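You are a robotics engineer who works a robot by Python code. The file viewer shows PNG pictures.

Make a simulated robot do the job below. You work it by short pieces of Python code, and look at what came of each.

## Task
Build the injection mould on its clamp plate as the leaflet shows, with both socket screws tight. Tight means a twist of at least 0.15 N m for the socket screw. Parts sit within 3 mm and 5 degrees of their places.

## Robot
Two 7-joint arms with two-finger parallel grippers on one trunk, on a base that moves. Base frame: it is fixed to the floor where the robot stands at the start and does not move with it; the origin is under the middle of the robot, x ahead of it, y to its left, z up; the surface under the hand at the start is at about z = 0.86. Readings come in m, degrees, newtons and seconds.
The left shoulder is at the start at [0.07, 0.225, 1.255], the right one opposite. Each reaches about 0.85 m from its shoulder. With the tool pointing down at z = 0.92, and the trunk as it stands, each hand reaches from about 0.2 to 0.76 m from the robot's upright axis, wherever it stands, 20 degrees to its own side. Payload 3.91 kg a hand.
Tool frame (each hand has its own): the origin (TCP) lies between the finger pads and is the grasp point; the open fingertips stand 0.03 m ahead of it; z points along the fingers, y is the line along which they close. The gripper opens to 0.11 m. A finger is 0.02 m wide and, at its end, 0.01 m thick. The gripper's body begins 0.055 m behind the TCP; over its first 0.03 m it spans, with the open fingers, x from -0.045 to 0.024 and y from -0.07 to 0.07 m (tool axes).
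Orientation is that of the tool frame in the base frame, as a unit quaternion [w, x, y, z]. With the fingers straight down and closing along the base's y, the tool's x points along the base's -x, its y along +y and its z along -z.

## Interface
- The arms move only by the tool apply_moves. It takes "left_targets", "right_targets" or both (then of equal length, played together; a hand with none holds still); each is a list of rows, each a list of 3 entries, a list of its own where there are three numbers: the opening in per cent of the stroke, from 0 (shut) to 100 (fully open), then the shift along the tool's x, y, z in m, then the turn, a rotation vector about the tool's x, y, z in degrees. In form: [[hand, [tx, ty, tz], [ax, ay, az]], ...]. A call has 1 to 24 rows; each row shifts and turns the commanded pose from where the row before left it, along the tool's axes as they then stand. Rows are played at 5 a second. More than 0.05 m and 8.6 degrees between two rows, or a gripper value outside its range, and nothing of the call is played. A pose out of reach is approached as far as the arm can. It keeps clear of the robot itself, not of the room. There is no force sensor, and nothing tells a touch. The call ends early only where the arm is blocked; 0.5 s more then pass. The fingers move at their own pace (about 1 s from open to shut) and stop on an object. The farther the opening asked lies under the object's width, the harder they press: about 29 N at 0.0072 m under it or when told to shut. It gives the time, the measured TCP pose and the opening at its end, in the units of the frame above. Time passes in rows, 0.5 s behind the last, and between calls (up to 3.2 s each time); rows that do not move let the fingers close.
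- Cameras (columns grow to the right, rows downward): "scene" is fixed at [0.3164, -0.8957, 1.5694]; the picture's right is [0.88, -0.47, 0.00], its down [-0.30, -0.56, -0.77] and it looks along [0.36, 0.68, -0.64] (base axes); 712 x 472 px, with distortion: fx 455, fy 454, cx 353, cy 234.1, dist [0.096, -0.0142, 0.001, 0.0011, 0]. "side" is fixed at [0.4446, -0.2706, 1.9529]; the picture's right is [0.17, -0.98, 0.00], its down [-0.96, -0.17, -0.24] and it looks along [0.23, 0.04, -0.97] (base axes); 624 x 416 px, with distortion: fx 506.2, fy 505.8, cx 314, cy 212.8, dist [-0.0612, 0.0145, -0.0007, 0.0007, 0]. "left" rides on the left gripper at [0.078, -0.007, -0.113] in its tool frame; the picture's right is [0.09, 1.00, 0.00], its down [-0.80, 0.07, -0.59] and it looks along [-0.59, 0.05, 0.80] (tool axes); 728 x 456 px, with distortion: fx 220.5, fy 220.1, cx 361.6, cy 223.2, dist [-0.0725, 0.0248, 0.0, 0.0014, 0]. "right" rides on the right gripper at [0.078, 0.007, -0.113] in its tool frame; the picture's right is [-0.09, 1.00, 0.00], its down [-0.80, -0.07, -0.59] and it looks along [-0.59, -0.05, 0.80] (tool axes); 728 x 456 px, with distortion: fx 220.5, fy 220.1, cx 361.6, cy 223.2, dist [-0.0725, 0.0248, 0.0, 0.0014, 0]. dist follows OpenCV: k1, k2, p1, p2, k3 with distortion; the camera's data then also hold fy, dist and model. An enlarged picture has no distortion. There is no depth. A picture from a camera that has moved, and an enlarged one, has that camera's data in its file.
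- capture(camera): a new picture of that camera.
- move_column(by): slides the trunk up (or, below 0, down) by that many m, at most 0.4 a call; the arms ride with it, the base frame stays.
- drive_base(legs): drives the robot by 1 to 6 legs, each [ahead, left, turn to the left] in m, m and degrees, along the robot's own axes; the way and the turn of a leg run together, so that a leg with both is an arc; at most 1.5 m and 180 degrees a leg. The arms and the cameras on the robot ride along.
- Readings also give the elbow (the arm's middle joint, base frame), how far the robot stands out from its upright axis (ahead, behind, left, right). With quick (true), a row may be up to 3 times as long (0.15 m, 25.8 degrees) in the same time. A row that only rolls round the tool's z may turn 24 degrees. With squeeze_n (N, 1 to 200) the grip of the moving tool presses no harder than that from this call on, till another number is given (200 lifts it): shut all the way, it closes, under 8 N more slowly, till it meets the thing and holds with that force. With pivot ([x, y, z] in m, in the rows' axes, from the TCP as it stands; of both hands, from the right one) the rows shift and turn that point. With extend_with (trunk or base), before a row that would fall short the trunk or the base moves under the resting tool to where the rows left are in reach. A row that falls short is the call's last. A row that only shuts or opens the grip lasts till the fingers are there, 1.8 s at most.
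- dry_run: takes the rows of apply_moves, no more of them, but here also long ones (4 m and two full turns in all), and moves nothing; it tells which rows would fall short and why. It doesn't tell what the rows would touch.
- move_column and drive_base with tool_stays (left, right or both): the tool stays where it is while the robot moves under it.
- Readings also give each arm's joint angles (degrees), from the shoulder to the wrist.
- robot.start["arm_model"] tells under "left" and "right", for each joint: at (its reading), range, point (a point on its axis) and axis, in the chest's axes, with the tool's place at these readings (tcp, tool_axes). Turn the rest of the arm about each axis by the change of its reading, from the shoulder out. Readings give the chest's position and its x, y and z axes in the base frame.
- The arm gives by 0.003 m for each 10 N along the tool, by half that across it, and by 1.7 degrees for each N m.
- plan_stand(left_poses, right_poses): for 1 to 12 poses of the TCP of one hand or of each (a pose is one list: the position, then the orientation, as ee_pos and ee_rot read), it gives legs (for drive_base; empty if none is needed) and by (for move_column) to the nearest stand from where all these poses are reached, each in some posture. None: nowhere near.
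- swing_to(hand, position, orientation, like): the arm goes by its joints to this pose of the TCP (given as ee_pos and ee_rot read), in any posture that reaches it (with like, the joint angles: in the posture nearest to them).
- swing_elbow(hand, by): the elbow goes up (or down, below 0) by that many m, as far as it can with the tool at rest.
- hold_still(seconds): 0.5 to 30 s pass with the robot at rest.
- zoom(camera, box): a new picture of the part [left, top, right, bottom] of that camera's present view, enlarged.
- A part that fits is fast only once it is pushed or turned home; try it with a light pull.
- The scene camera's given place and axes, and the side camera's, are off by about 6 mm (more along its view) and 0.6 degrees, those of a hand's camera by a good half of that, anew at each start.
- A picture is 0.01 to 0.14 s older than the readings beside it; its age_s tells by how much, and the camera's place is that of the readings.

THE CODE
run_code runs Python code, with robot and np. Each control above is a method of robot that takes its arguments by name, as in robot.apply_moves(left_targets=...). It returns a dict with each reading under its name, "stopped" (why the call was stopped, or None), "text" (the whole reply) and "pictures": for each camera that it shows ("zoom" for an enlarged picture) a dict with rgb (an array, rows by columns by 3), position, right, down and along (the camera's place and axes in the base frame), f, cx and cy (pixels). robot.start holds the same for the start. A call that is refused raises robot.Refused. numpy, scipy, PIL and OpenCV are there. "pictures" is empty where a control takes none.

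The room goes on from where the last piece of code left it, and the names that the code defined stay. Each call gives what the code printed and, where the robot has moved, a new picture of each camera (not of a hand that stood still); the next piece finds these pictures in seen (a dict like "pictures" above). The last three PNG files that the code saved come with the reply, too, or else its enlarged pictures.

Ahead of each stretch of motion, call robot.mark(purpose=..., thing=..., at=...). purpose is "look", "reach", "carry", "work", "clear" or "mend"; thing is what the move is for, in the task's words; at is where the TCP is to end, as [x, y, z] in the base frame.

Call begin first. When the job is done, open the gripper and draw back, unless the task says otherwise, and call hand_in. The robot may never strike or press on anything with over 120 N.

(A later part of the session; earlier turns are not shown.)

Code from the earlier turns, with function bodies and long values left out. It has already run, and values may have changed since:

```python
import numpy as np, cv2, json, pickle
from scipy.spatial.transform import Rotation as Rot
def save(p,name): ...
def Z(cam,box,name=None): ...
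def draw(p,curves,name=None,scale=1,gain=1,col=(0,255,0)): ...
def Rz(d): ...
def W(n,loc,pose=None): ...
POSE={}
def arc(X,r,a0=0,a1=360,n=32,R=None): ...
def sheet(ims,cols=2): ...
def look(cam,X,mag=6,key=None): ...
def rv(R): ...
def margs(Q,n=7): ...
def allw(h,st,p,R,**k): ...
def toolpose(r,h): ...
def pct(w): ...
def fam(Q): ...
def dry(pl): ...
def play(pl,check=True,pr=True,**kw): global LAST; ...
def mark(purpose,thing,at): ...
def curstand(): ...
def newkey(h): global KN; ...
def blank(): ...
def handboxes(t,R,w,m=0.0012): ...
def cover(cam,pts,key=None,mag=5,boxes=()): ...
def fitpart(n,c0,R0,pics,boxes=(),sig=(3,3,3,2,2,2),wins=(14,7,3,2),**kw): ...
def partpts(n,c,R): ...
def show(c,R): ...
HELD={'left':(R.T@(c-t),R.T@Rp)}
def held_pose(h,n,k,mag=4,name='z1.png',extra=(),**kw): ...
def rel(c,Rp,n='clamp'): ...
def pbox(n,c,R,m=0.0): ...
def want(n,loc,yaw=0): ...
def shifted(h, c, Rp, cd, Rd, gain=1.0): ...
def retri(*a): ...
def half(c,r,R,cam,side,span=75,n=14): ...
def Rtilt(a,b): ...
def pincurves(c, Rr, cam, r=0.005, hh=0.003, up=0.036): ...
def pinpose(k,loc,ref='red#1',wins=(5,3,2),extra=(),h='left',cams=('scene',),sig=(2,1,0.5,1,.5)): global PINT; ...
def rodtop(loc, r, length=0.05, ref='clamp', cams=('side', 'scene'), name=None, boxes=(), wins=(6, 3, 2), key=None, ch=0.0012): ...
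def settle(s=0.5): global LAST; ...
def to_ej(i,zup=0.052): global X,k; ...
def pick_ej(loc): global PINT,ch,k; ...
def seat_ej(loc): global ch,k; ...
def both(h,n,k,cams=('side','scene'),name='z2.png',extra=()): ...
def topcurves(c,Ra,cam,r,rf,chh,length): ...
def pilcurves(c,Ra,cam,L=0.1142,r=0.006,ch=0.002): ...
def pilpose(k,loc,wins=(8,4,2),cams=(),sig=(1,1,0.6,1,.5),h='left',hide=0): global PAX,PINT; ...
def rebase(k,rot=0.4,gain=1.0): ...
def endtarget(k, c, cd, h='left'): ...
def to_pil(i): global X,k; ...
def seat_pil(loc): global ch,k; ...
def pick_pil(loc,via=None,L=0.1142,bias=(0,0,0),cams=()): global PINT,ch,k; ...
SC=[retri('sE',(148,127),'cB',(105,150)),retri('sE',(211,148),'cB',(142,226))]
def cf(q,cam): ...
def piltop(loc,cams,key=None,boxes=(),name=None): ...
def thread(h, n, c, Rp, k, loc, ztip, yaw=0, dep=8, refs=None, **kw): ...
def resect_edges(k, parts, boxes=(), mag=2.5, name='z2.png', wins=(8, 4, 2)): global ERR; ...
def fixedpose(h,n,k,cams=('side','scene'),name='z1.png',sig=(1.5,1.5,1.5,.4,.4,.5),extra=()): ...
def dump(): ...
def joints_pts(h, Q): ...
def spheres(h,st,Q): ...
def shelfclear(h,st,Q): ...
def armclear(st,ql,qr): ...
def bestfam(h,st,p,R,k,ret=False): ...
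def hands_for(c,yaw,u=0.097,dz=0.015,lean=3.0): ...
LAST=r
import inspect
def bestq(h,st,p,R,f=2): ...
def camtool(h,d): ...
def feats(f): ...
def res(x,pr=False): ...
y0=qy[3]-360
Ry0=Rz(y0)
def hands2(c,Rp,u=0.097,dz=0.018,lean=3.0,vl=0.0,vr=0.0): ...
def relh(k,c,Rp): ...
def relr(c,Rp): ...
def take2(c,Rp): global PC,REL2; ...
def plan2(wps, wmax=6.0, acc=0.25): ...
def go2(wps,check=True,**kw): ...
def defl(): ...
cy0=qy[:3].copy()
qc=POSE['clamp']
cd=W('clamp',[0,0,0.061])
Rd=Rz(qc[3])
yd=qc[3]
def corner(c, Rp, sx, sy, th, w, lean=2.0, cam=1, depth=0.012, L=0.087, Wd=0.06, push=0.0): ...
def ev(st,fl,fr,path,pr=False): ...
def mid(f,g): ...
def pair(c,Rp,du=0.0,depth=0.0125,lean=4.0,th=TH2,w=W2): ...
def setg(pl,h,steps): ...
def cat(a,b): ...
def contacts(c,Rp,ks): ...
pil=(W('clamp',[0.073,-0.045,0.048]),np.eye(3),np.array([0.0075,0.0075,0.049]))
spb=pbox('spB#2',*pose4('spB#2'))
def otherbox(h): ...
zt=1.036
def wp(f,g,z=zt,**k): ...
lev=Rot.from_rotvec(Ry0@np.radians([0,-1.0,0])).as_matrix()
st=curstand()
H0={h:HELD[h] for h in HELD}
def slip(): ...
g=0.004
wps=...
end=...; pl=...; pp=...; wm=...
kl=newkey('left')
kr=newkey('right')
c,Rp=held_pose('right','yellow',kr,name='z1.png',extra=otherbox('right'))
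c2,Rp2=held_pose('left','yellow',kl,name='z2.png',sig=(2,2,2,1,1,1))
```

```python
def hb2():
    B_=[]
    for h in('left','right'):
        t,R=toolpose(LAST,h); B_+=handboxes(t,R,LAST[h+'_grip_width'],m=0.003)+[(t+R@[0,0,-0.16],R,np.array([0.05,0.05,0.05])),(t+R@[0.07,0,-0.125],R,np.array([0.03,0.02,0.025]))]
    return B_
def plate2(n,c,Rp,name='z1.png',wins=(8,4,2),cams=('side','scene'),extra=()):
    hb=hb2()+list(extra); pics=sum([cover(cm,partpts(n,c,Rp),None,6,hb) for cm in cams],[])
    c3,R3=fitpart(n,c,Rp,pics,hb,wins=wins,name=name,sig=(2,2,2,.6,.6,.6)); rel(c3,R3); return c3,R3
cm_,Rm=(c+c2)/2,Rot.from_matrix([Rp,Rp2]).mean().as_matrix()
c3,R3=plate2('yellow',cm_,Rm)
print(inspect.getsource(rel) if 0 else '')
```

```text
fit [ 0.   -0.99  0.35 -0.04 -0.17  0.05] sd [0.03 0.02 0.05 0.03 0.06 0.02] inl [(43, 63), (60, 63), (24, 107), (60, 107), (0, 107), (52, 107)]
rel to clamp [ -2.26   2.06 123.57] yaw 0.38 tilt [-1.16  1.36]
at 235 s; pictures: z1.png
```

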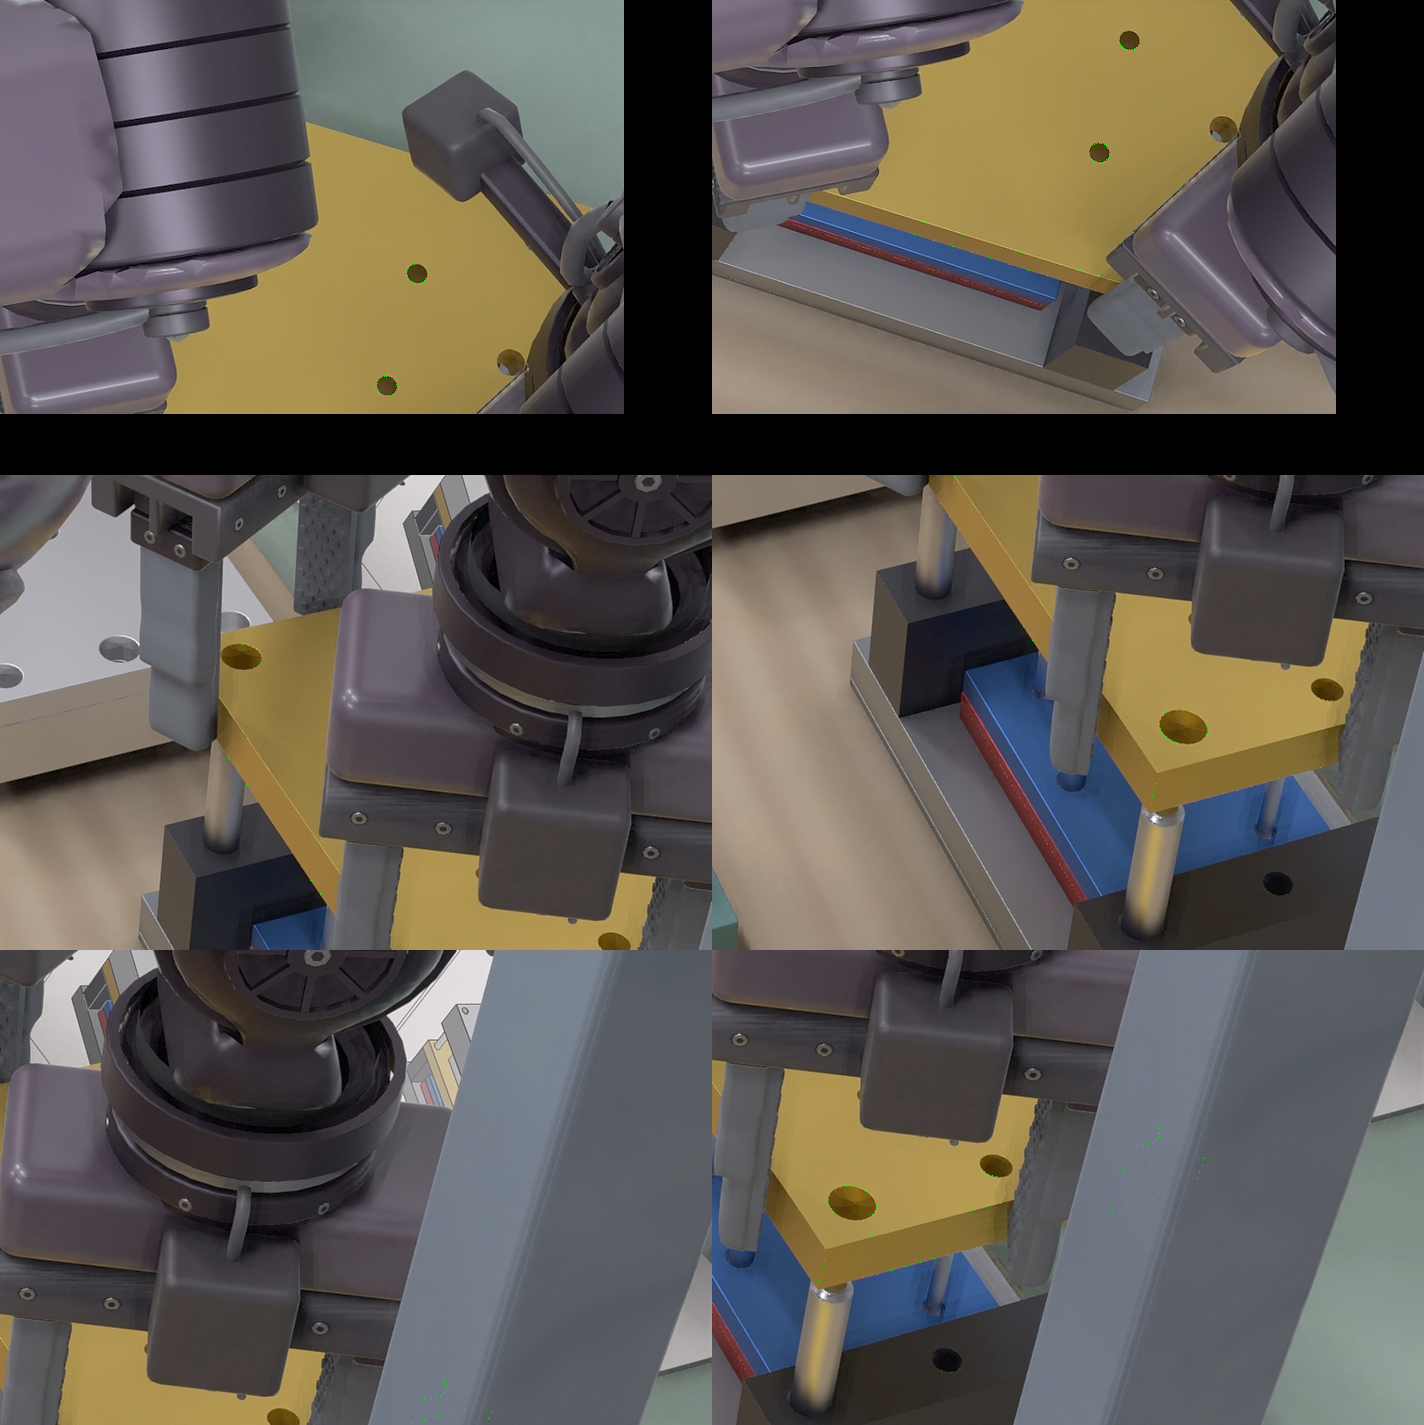

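```python
take2(c3,R3); tg,Rt=want('clamp',[-0.2,0,116.5])
pl,end,pp=plan2([dict(p=tg,R=Rt,v=0.003)],wmax=1.0)
for h in pl: setg(pl,h,{0:pct(0.0603)})
play(pl); take2(*end); settle(); defl()
c3,R3=plate2('yellow',*PC,name=None)
kl=newkey('left'); kr=newkey('right')
c,Rp=held_pose('right','yellow',kr,name=None,extra=otherbox('right')); c2,Rp2=held_pose('left','yellow',kl,name=None,sig=(2,2,2,1,1,1)); slip(); rel(c,Rp); rel(c2,Rp2)
save(sheet([draw(look('scene',W('clamp',[0.06,-0.04,0.09]),6),[],gain=1.4),draw(look('left',W('clamp',[-0.074,-0.045,0.09]),4,kl),[],gain=1.4)]),'z1.png')
```

```text
5 rows left p [ 721.7 -371.  1025.4] yaw -70.15 tilt [ 2.11 -2.18] w 63.2 | meas-cmd [ 0.9 12.2 -4.9] [1.6  0.59 1.47] q [113, 32, -118, 88, -72, 18, 94]
right p [ 697.1 -532.2 1027.7] yaw -128.72 tilt [3.2  1.54] w 63.6 | meas-cmd [-0.  -7.5 -2.1] [-1.51  0.64 -1.32] q [117, -4, -132, 69, -53, 38, -82]
t 237.1 base [0.1428, -0.3673, -17.8] chest [0.1504, -0.371, 1.2583] stopped None
left give (plate axes) [-12.23  -0.99  -4.89] [-0.78  1.6   1.47]
right give (plate axes) [ 7.48  1.02 -2.15] [-0.41 -1.59 -1.22]
fit [ 0.84 -1.08 -1.14 -0.07  1.2   0.41] sd [0.04 0.03 0.08 0.04 0.07 0.03] inl [(36, 56), (52, 56), (15, 89), (51, 89), (0, 89), (44, 89)]
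rel to clamp [  0.74   1.   115.36] yaw 0.42 tilt [-0.26  1.18]
fit [ 0.86  0.44 -1.18  0.17  1.22  0.5 ] sd [0.01 0.01 0.03 0.02 0.03 0.01] inl [(12, 330), (11, 330), (5, 330), (26, 330), (69, 330), (87, 330), (34, 330), (76, 330), (56, 330)]
held [ 748.1  -458.42 1007.8 ] yaw -98.24 tilt [1.27 0.01] in tool [87.25 -7.49 23.92]
fit [ 1.8  -0.92 -0.43 -0.28  0.79  0.47] sd [0.08 0.06 0.1  0.08 0.1  0.05] inl [(97, 101)]
held [ 748.26 -459.07 1007.6 ] yaw -98.38 tilt [1.43 0.06] in tool [-89.41  -5.47  22.48]
left slip at the pad [-1.53  0.81  2.02] [ 2.18 -0.03 -0.85]
right slip at the pad [1.92 1.68 2.36] [ 1.56 -2.84 -1.73]
rel to clamp [  0.09   1.44 114.75] yaw 0.45 tilt [-0.21  1.25]
rel to clamp [  0.71   1.69 114.55] yaw 0.30 tilt [-0.27  1.41]
at 238 s; pictures: scene, right, left, side, z1.png
```

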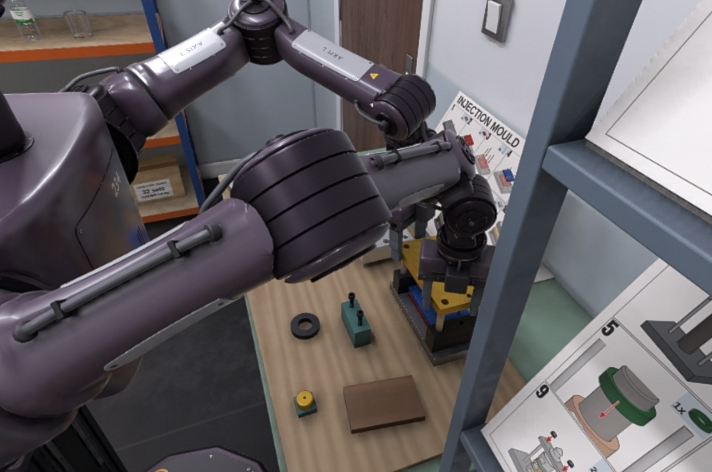

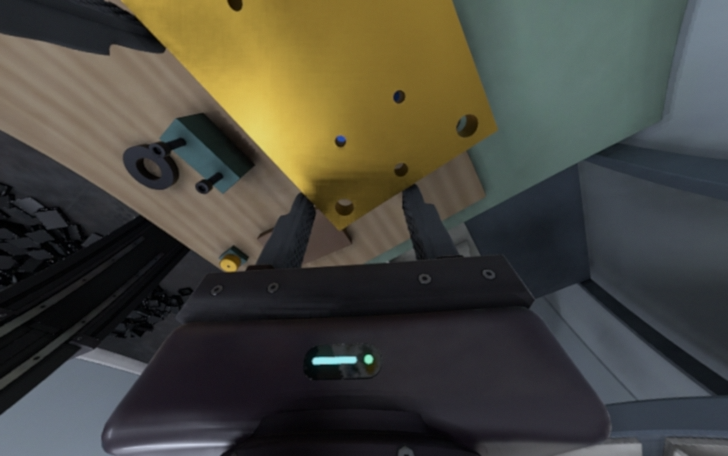

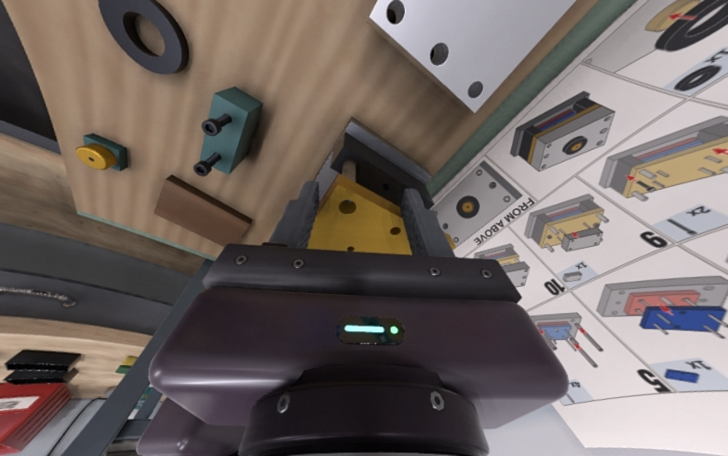

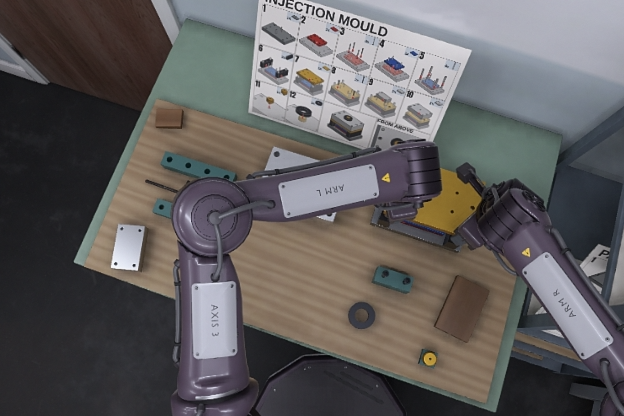

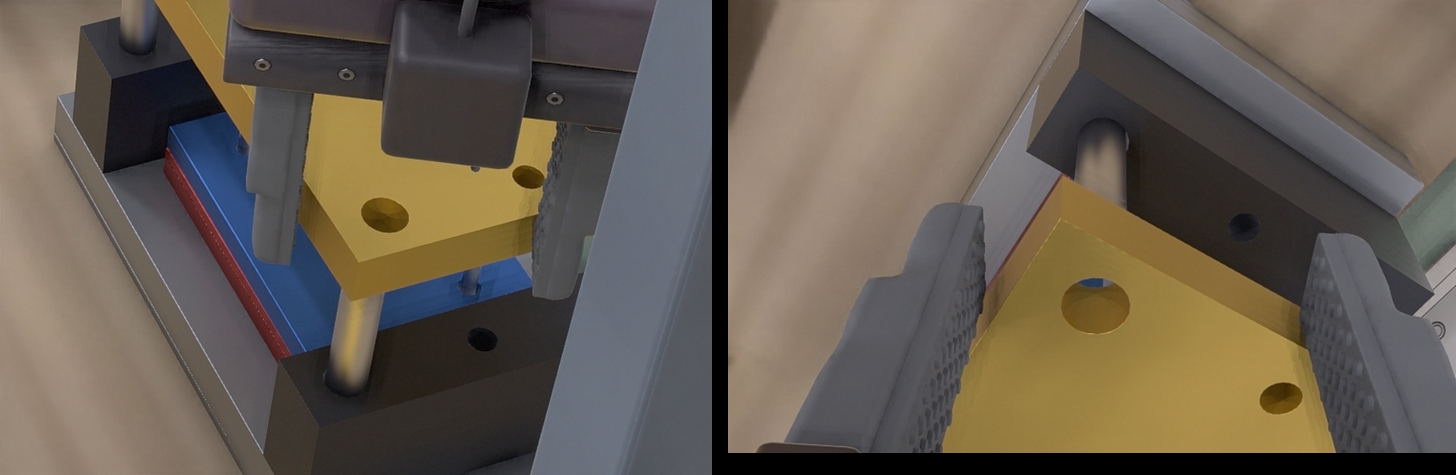

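```python
take2(c3,R3); t1,Rt=want('clamp',[-0.1,0.1,115.2]); t2,_=want('clamp',[-0.1,0.1,104.5])
go2([dict(p=t1,R=Rt,v=0.002),dict(p=t2,v=0.003)],wmax=1.5); settle(); defl()
c3,R3=plate2('yellow',*PC,name=None)
kl=newkey('left'); kr=newkey('right')
c,Rp=held_pose('right','yellow',kr,name=None,extra=otherbox('right')); c2,Rp2=held_pose('left','yellow',kl,name=None,sig=(2,2,2,1,1,1)); slip(); rel(c,Rp); rel(c2,Rp2)
save(sheet([draw(look('scene',W('clamp',[0.06,-0.04,0.09]),6),[],gain=1.4),draw(look('left',W('clamp',[-0.074,-0.045,0.09]),4,kl),[],gain=1.4),draw(look('right',W('clamp',[0.056,0.0,0.1]),2.5,kr),[],gain=1.4),look('side',W('clamp',[0.03,0.0,0.1]),6)]),'z1.png')
```

```text
7 rows left p [ 720.8 -371.8 1015.3] yaw -70.42 tilt [ 3.17 -1.67] w 63.1 | meas-cmd [ 0.6 10.3 -3.7] [2.02 0.71 1.7 ] q [112, 32, -118, 89, -71, 16, 94]
right p [ 696.6 -531.3 1014.6] yaw -129.04 tilt [4.48 1.24] w 63.0 | meas-cmd [ 1.1 -8.  -3.2] [-1.81  0.58 -1.33] q [115, -3, -130, 70, -54, 34, -81]
t 239.3 base [0.1428, -0.3673, -17.8] chest [0.1504, -0.3711, 1.2582] stopped None
left give (plate axes) [-10.28  -0.93  -3.67] [-1.01  1.89  1.7 ]
right give (plate axes) [ 7.78  2.45 -3.34] [-0.3  -1.89 -1.22]
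fit [ 0.62 -0.17 -0.55  0.07  0.28  0.07] sd [0.06 0.05 0.18 0.15 0.09 0.05] inl [(25, 45), (41, 45), (0, 70), (44, 70), (0, 70), (44, 70)]
rel to clamp [ -0.03   0.74 103.95] yaw 0.07 tilt [0.02 0.29]
fit [0.03 0.04 0.02 0.34 0.19 0.24] sd [0.01 0.01 0.02 0.02 0.02 0.01] inl [(16, 332), (11, 332), (4, 332), (34, 332), (67, 332), (79, 332), (36, 332), (82, 332), (59, 332)]
held [ 747.68 -457.47  998.06] yaw -98.49 tilt [ 0.08 -0.18] in tool [87.3  -7.49 23.9 ]
fit [ 0.14  0.04  0.17 -0.11  0.    0.11] sd [0.08 0.06 0.1  0.08 0.1  0.05] inl [(98, 104)]
held [ 746.84 -457.46  997.31] yaw -98.55 tilt [ 0.35 -0.19] in tool [-89.43  -5.32  22.32]
left slip at the pad [-1.48  0.81  2.01] [ 2.21 -0.12 -0.96]
right slip at the pad [2.16 1.9  2.83] [ 1.92 -2.68 -1.95]
rel to clamp [ -0.78   0.88 105.01] yaw 0.20 tilt [0.16 0.1 ]
rel to clamp [ -0.66   0.05 104.26] yaw 0.14 tilt [0.13 0.37]
at 240 s; pictures: scene, right, left, side, z1.png
```

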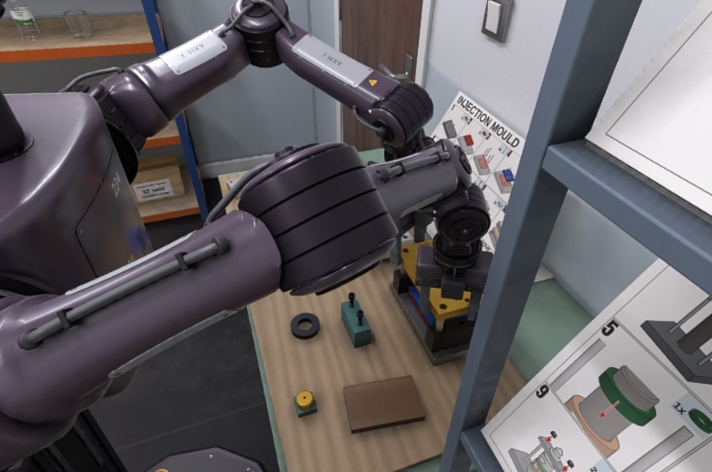

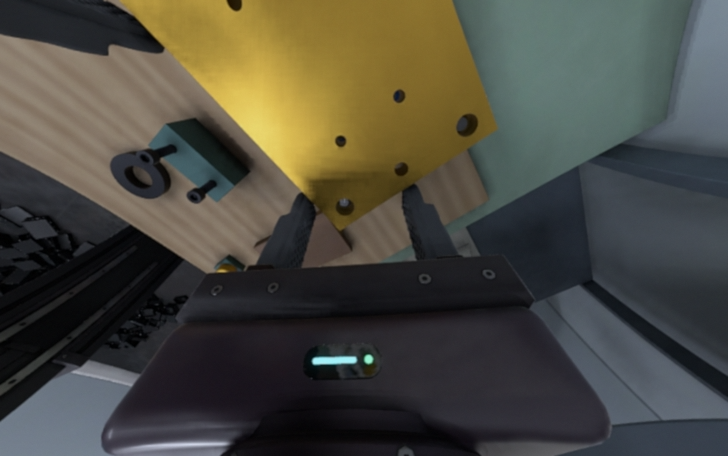

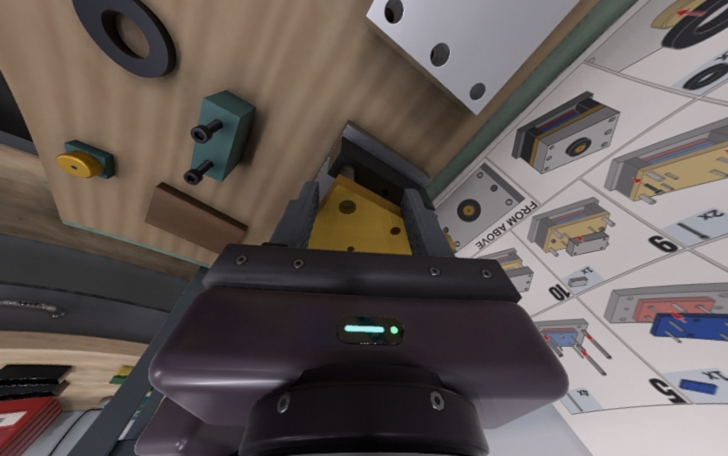

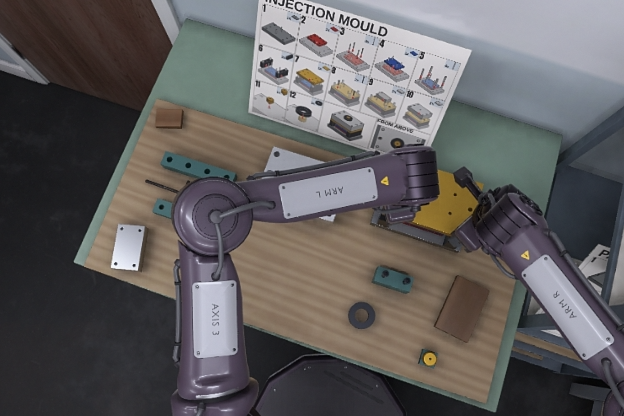

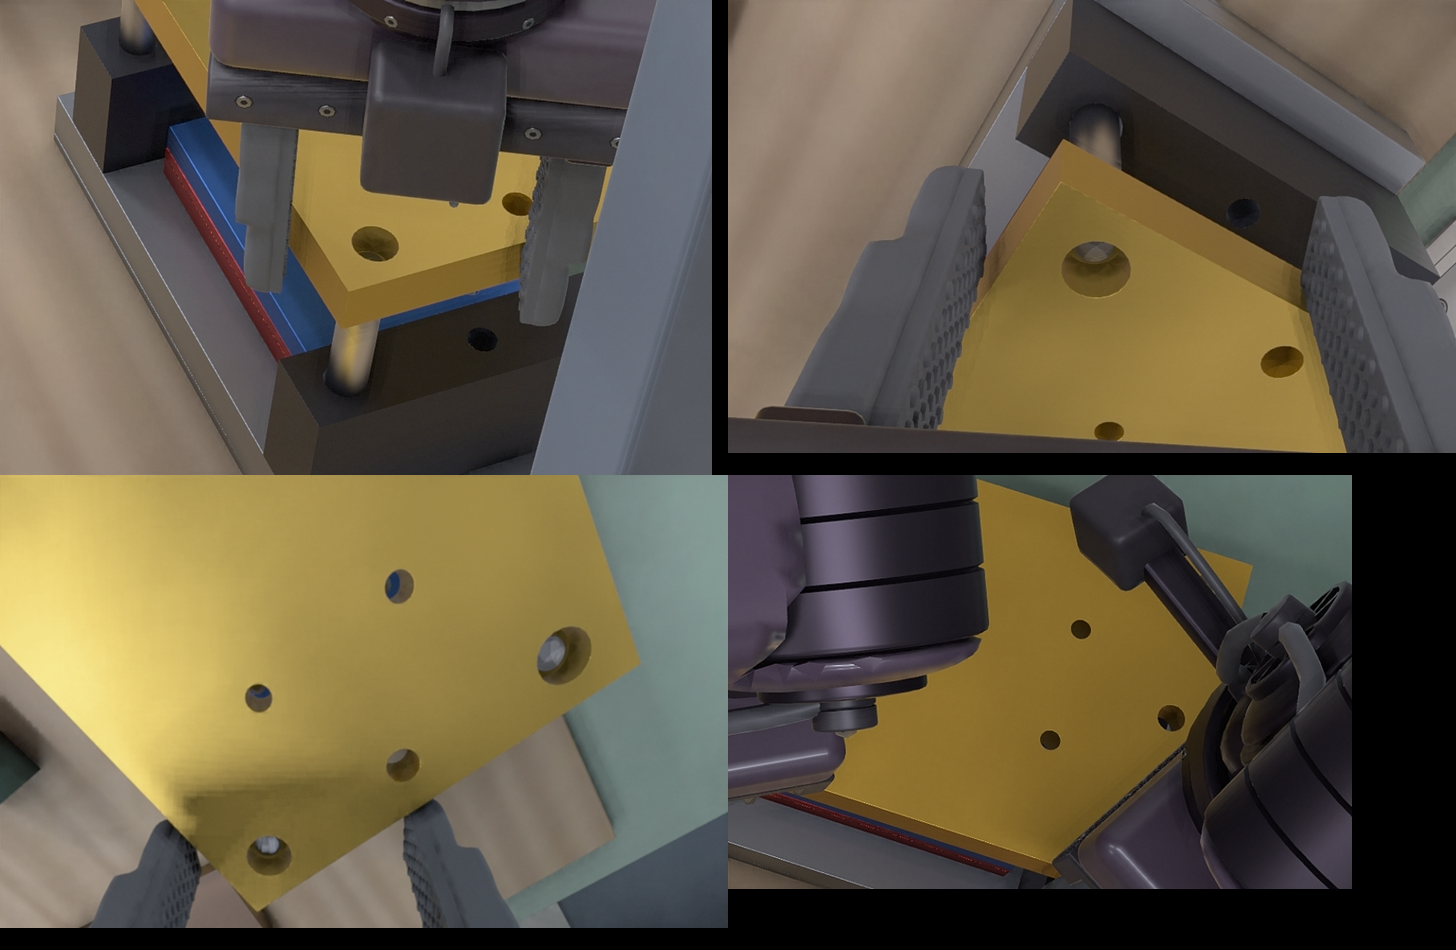

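```python
take2(c3,R3); t2,Rt=want('clamp',[-0.1,0.2,94])
go2([dict(p=t2,R=Rt,v=0.003)],wmax=1.5); settle(); defl()
c3,R3=plate2('yellow',*PC,name=None)
kl=newkey('left'); kr=newkey('right')
c,Rp=held_pose('right','yellow',kr,name=None,extra=otherbox('right')); c2,Rp2=held_pose('left','yellow',kl,name=None,sig=(2,2,2,1,1,1)); slip(); rel(c,Rp); rel(c2,Rp2)
save(sheet([draw(look('scene',W('clamp',[0.06,-0.04,0.09]),6),[],gain=1.4),draw(look('left',W('clamp',[-0.074,-0.045,0.09]),4,kl),[],gain=1.4),draw(look('right',W('clamp',[0.056,0.0,0.1]),2.5,kr),[],gain=1.4),look('side',W('clamp',[0.03,0.0,0.1]),6)]),'z1.png')
```

```text
4 rows left p [ 720.8 -370.4 1005.7] yaw -70.52 tilt [ 3.82 -2.14] w 63.2 | meas-cmd [ 1.2 11.5 -3.1] [1.61 0.34 1.71] q [111, 32, -118, 90, -70, 14, 94]
right p [ 694.7 -528.9 1005.2] yaw -128.94 tilt [4.43 1.61] w 63.4 | meas-cmd [-0.  -5.8 -2.5] [-1.39  0.92 -1.14] q [114, -3, -130, 70, -53, 33, -81]
t 240.9 base [0.1428, -0.3673, -17.8] chest [0.1504, -0.3713, 1.2582] stopped None
left give (plate axes) [-11.64  -0.61  -3.19] [-0.48  1.49  1.71]
right give (plate axes) [ 5.67  0.61 -2.5 ] [-0.72 -1.67 -1.14]
fit [-0.66  0.33  0.54  0.42 -0.25  0.13] sd [0.05 0.04 0.15 0.13 0.07 0.04] inl [(24, 45), (40, 45), (5, 85), (53, 85), (5, 85), (52, 85)]
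rel to clamp [-0.33 -0.5  94.54] yaw 0.13 tilt [ 0.46 -0.18]
fit [-0.07 -0.04  0.8   0.45 -0.31  0.  ] sd [0.01 0.01 0.03 0.02 0.03 0.01] inl [(10, 327), (12, 327), (6, 327), (26, 327), (69, 327), (86, 327), (35, 327), (68, 327), (54, 327)]
held [ 746.97 -455.58  987.65] yaw -98.46 tilt [-0.18 -0.6 ] in tool [87.28 -7.49 23.09]
fit [ 0.13 -0.26 -1.34  0.85  0.3   0.01] sd [0.07 0.06 0.09 0.08 0.09 0.05] inl [(99, 104)]
held [ 745.76 -457.21  986.56] yaw -98.60 tilt [ 0.04 -0.76] in tool [-89.64  -5.36  23.68]
left slip at the pad [-1.58  0.82  2.16] [ 2.21  0.78 -0.94]
right slip at the pad [2.21 1.86 2.78] [ 1.96 -2.13 -1.94]
rel to clamp [-2.55 -0.11 94.6 ] yaw 0.23 tilt [ 0.62 -0.08]
rel to clamp [-0.75 -1.06 93.51] yaw 0.08 tilt [0.75 0.15]
at 241 s; pictures: scene, right, left, side, z1.png
```

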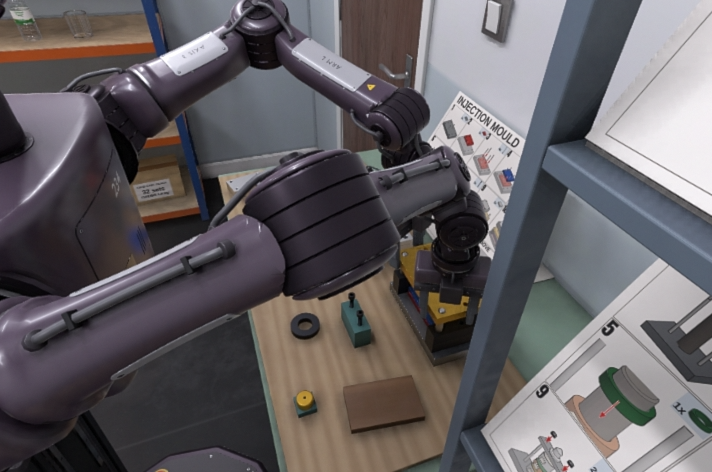

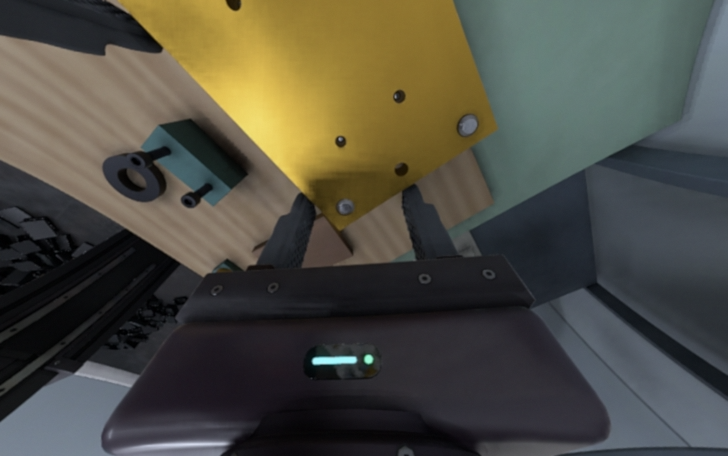

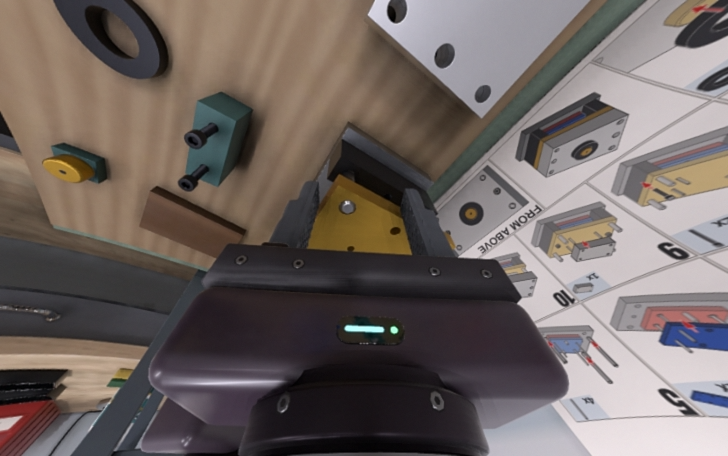

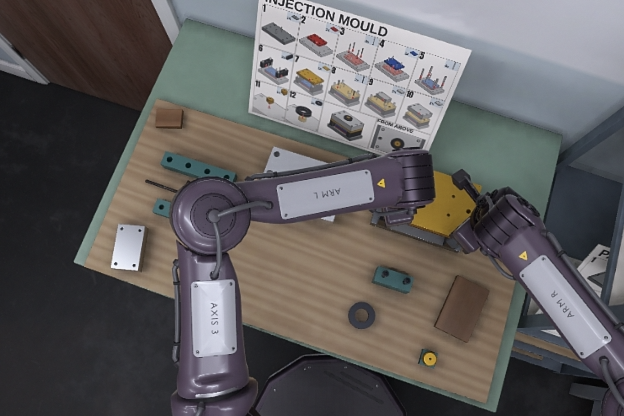

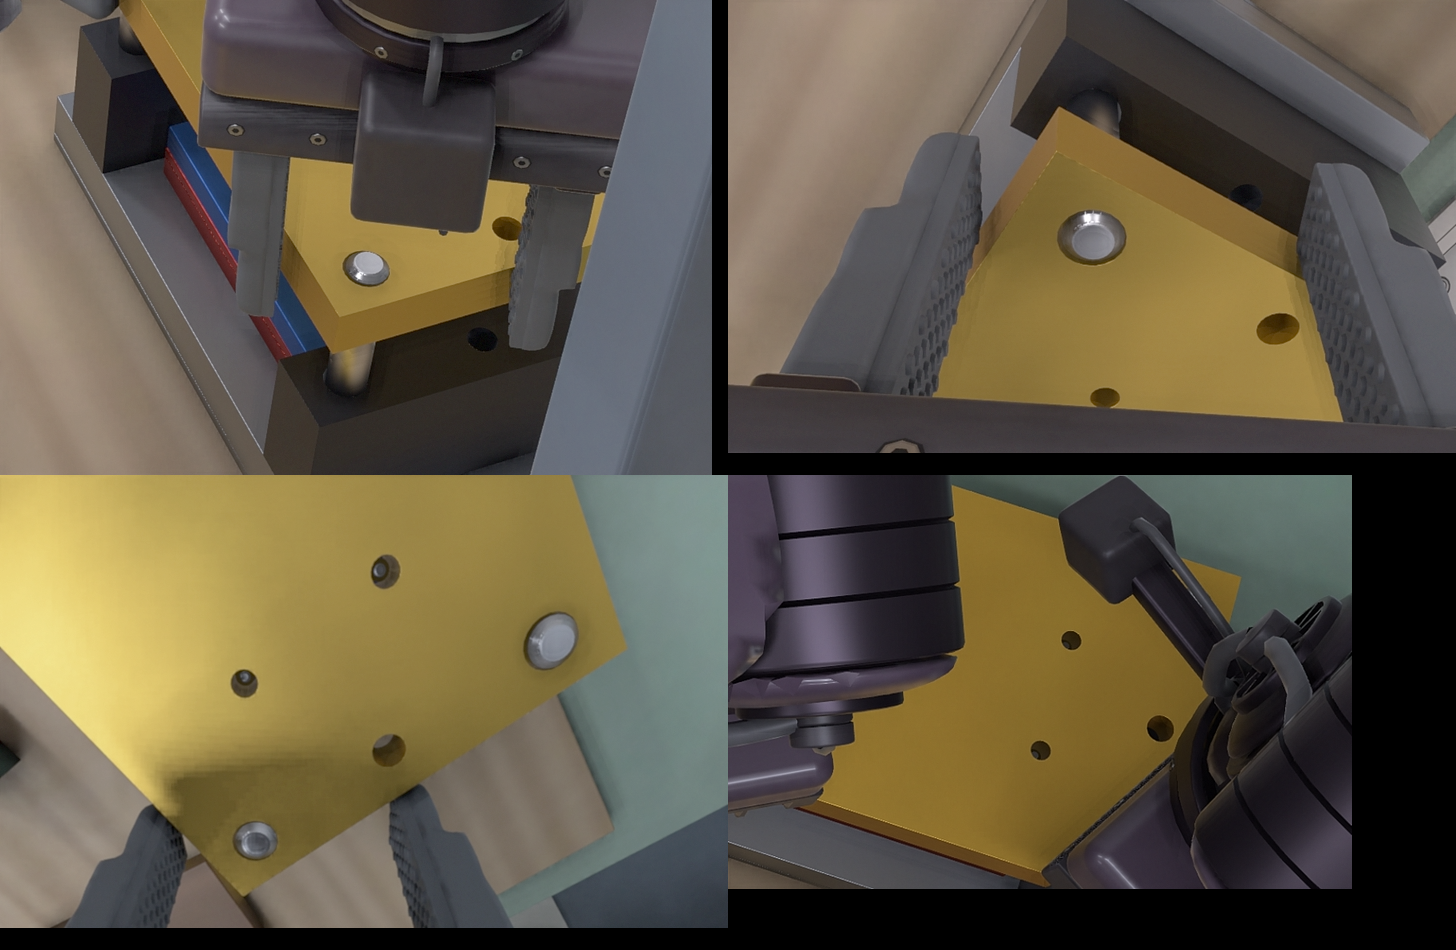

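```python
take2(c3,R3); t1,Rt=want('clamp',[0,0.1,88]); t2,_=want('clamp',[0,0.1,64]); t3,_=want('clamp',[0,0.1,58.5])
go2([dict(p=t1,R=Rt,v=0.005),dict(p=t2,v=0.006),dict(p=t3,v=0.003)],wmax=1.5); settle(); defl()
c3,R3=plate2('yellow',*want('clamp',[0,0,61]),name=None)
kl=newkey('left'); kr=newkey('right')
c,Rp=held_pose('right','yellow',kr,name=None,extra=otherbox('right')); c2,Rp2=held_pose('left','yellow',kl,name=None,sig=(2,2,2,1,1,1)); slip(); rel(c,Rp); rel(c2,Rp2)
save(sheet([draw(look('scene',W('clamp',[0.06,-0.04,0.06]),6),[],gain=1.4),draw(look('left',W('clamp',[-0.074,-0.045,0.06]),4,kl),[],gain=1.4),draw(look('right',W('clamp',[0.056,0.0,0.06]),2.5,kr),[],gain=1.4),look('side',W('clamp',[0.03,0.0,0.06]),6)]),'z1.png')
```

```text
8 rows left p [ 721.2 -370.3  971.4] yaw -71.03 tilt [ 3.8  -2.56] w 62.7 | meas-cmd [ 0.7 11.8 -0.9] [1.65 0.1  1.32] q [106, 32, -119, 89, -66, 11, 93]
right p [ 695.8 -530.2  972. ] yaw -129.39 tilt [4.79 1.12] w 63.4 | meas-cmd [ 0.6 -7.  -0.4] [-1.41  0.31 -1.5 ] q [109, -3, -128, 69, -55, 28, -83]
t 243.3 base [0.1429, -0.3673, -17.8] chest [0.1498, -0.3708, 1.2588] stopped None
left give (plate axes) [-11.77  -1.04  -0.91] [-0.35  1.61  1.32]
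right give (plate axes) [ 6.79  1.61 -0.37] [-0.1  -1.44 -1.5 ]
fit [ 0.21 -0.37 -0.07 -0.26 -0.24 -0.28] sd [0.07 0.06 0.21 0.19 0.08 0.06] inl [(19, 46), (34, 46), (3, 76), (46, 76)]
rel to clamp [ 0.34  0.26 60.93] yaw -0.28 tilt [-0.22 -0.28]
fit [ 0.16  0.14 -1.02 -0.65  0.46 -0.01] sd [0.01 0.01 0.02 0.02 0.03 0.01] inl [(17, 329), (12, 329), (6, 329), (23, 329), (48, 329), (64, 329), (24, 329), (53, 329), (50, 329)]
held [ 747.22 -457.88  953.69] yaw -98.76 tilt [-0.1   0.26] in tool [87.42 -7.51 24.13]
fit [ 0.21 -0.05  0.29 -0.28 -0.15  0.13] sd [0.08 0.06 0.1  0.08 0.1  0.05] inl [(87, 104)]
held [ 748.44 -458.55  953.48] yaw -99.01 tilt [-0.03  0.05] in tool [-89.78  -5.17  23.4 ]
left slip at the pad [-1.66  0.83  2.25] [ 2.15  0.47 -1.08]
right slip at the pad [2.24 1.89 2.73] [ 1.92 -2.93 -1.96]
rel to clamp [-0.31  0.49 60.64] yaw -0.08 tilt [-0.24 -0.14]
rel to clamp [ 0.17  1.79 60.43] yaw -0.32 tilt [-0.05 -0.04]
at 244 s; pictures: scene, right, left, side, z1.png
```

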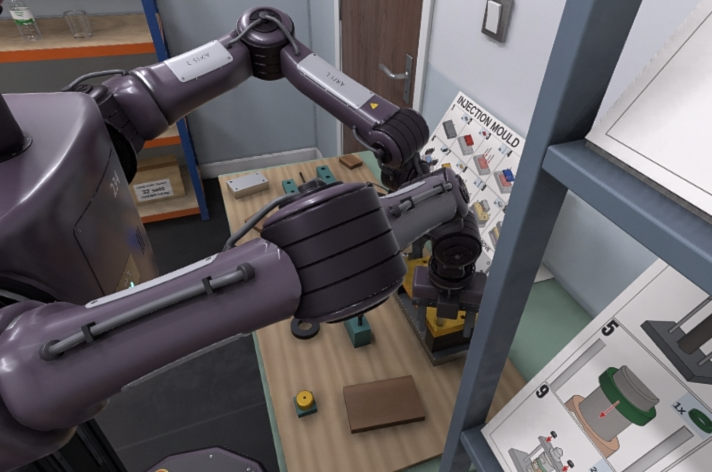

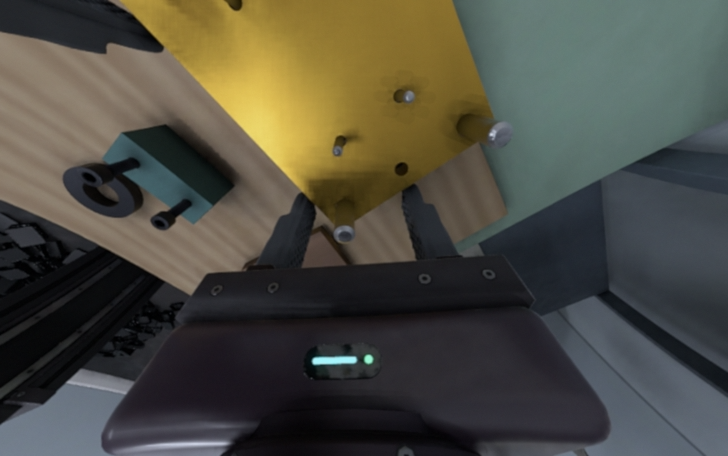

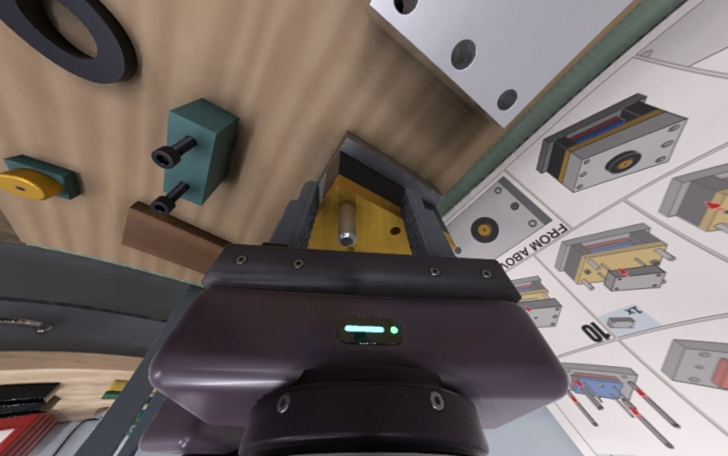

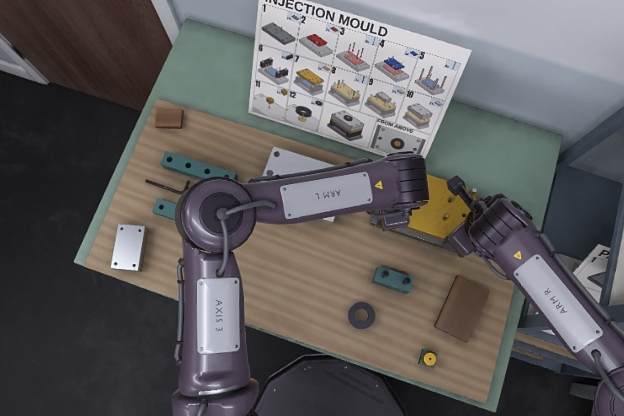

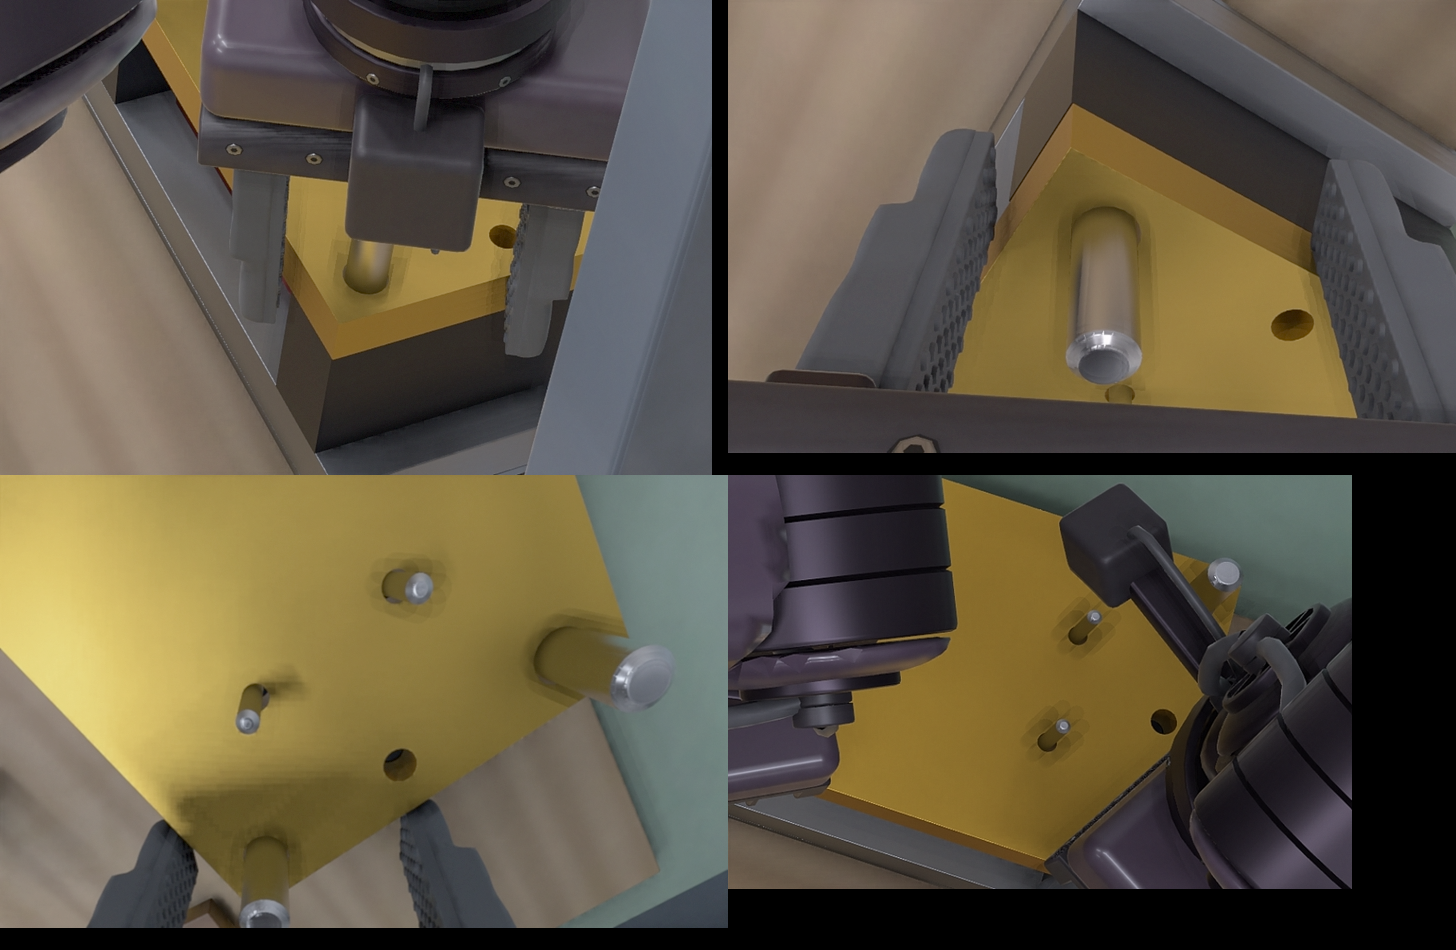

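```python
POSE['yellow#1']=np.r_[W('clamp',[0.0003,0.0003,0.061]),qc[3]-0.25]
print(SC)
save(sheet([draw(Z('left',[500,170,728,313]),[],gain=1.0),draw(Z('left',[560,60,728,200]),[],gain=1.0),Z('side',[290,55,394,125]),Z('side',[330,65,434,135])]),'z1.png')
ps=[look('left',np.r_[np.mean(SC,0)[:2],0.94],5,kl),look('right',np.r_[np.mean(SC,0)[:2],0.94],5,kr),look('side',np.r_[np.mean(SC,0)[:2],0.94],6)]
save(sheet([draw(p,[arc(np.r_[s[:2],0.9485],0.0065) for s in SC],gain=1.8) for p in ps]),'z2.png')
```

```text
[array([ 0.5906, -0.3899,  0.9485]), array([ 0.5841, -0.4343,  0.9485])]
at 244 s; pictures: z1.png, z2.png
```

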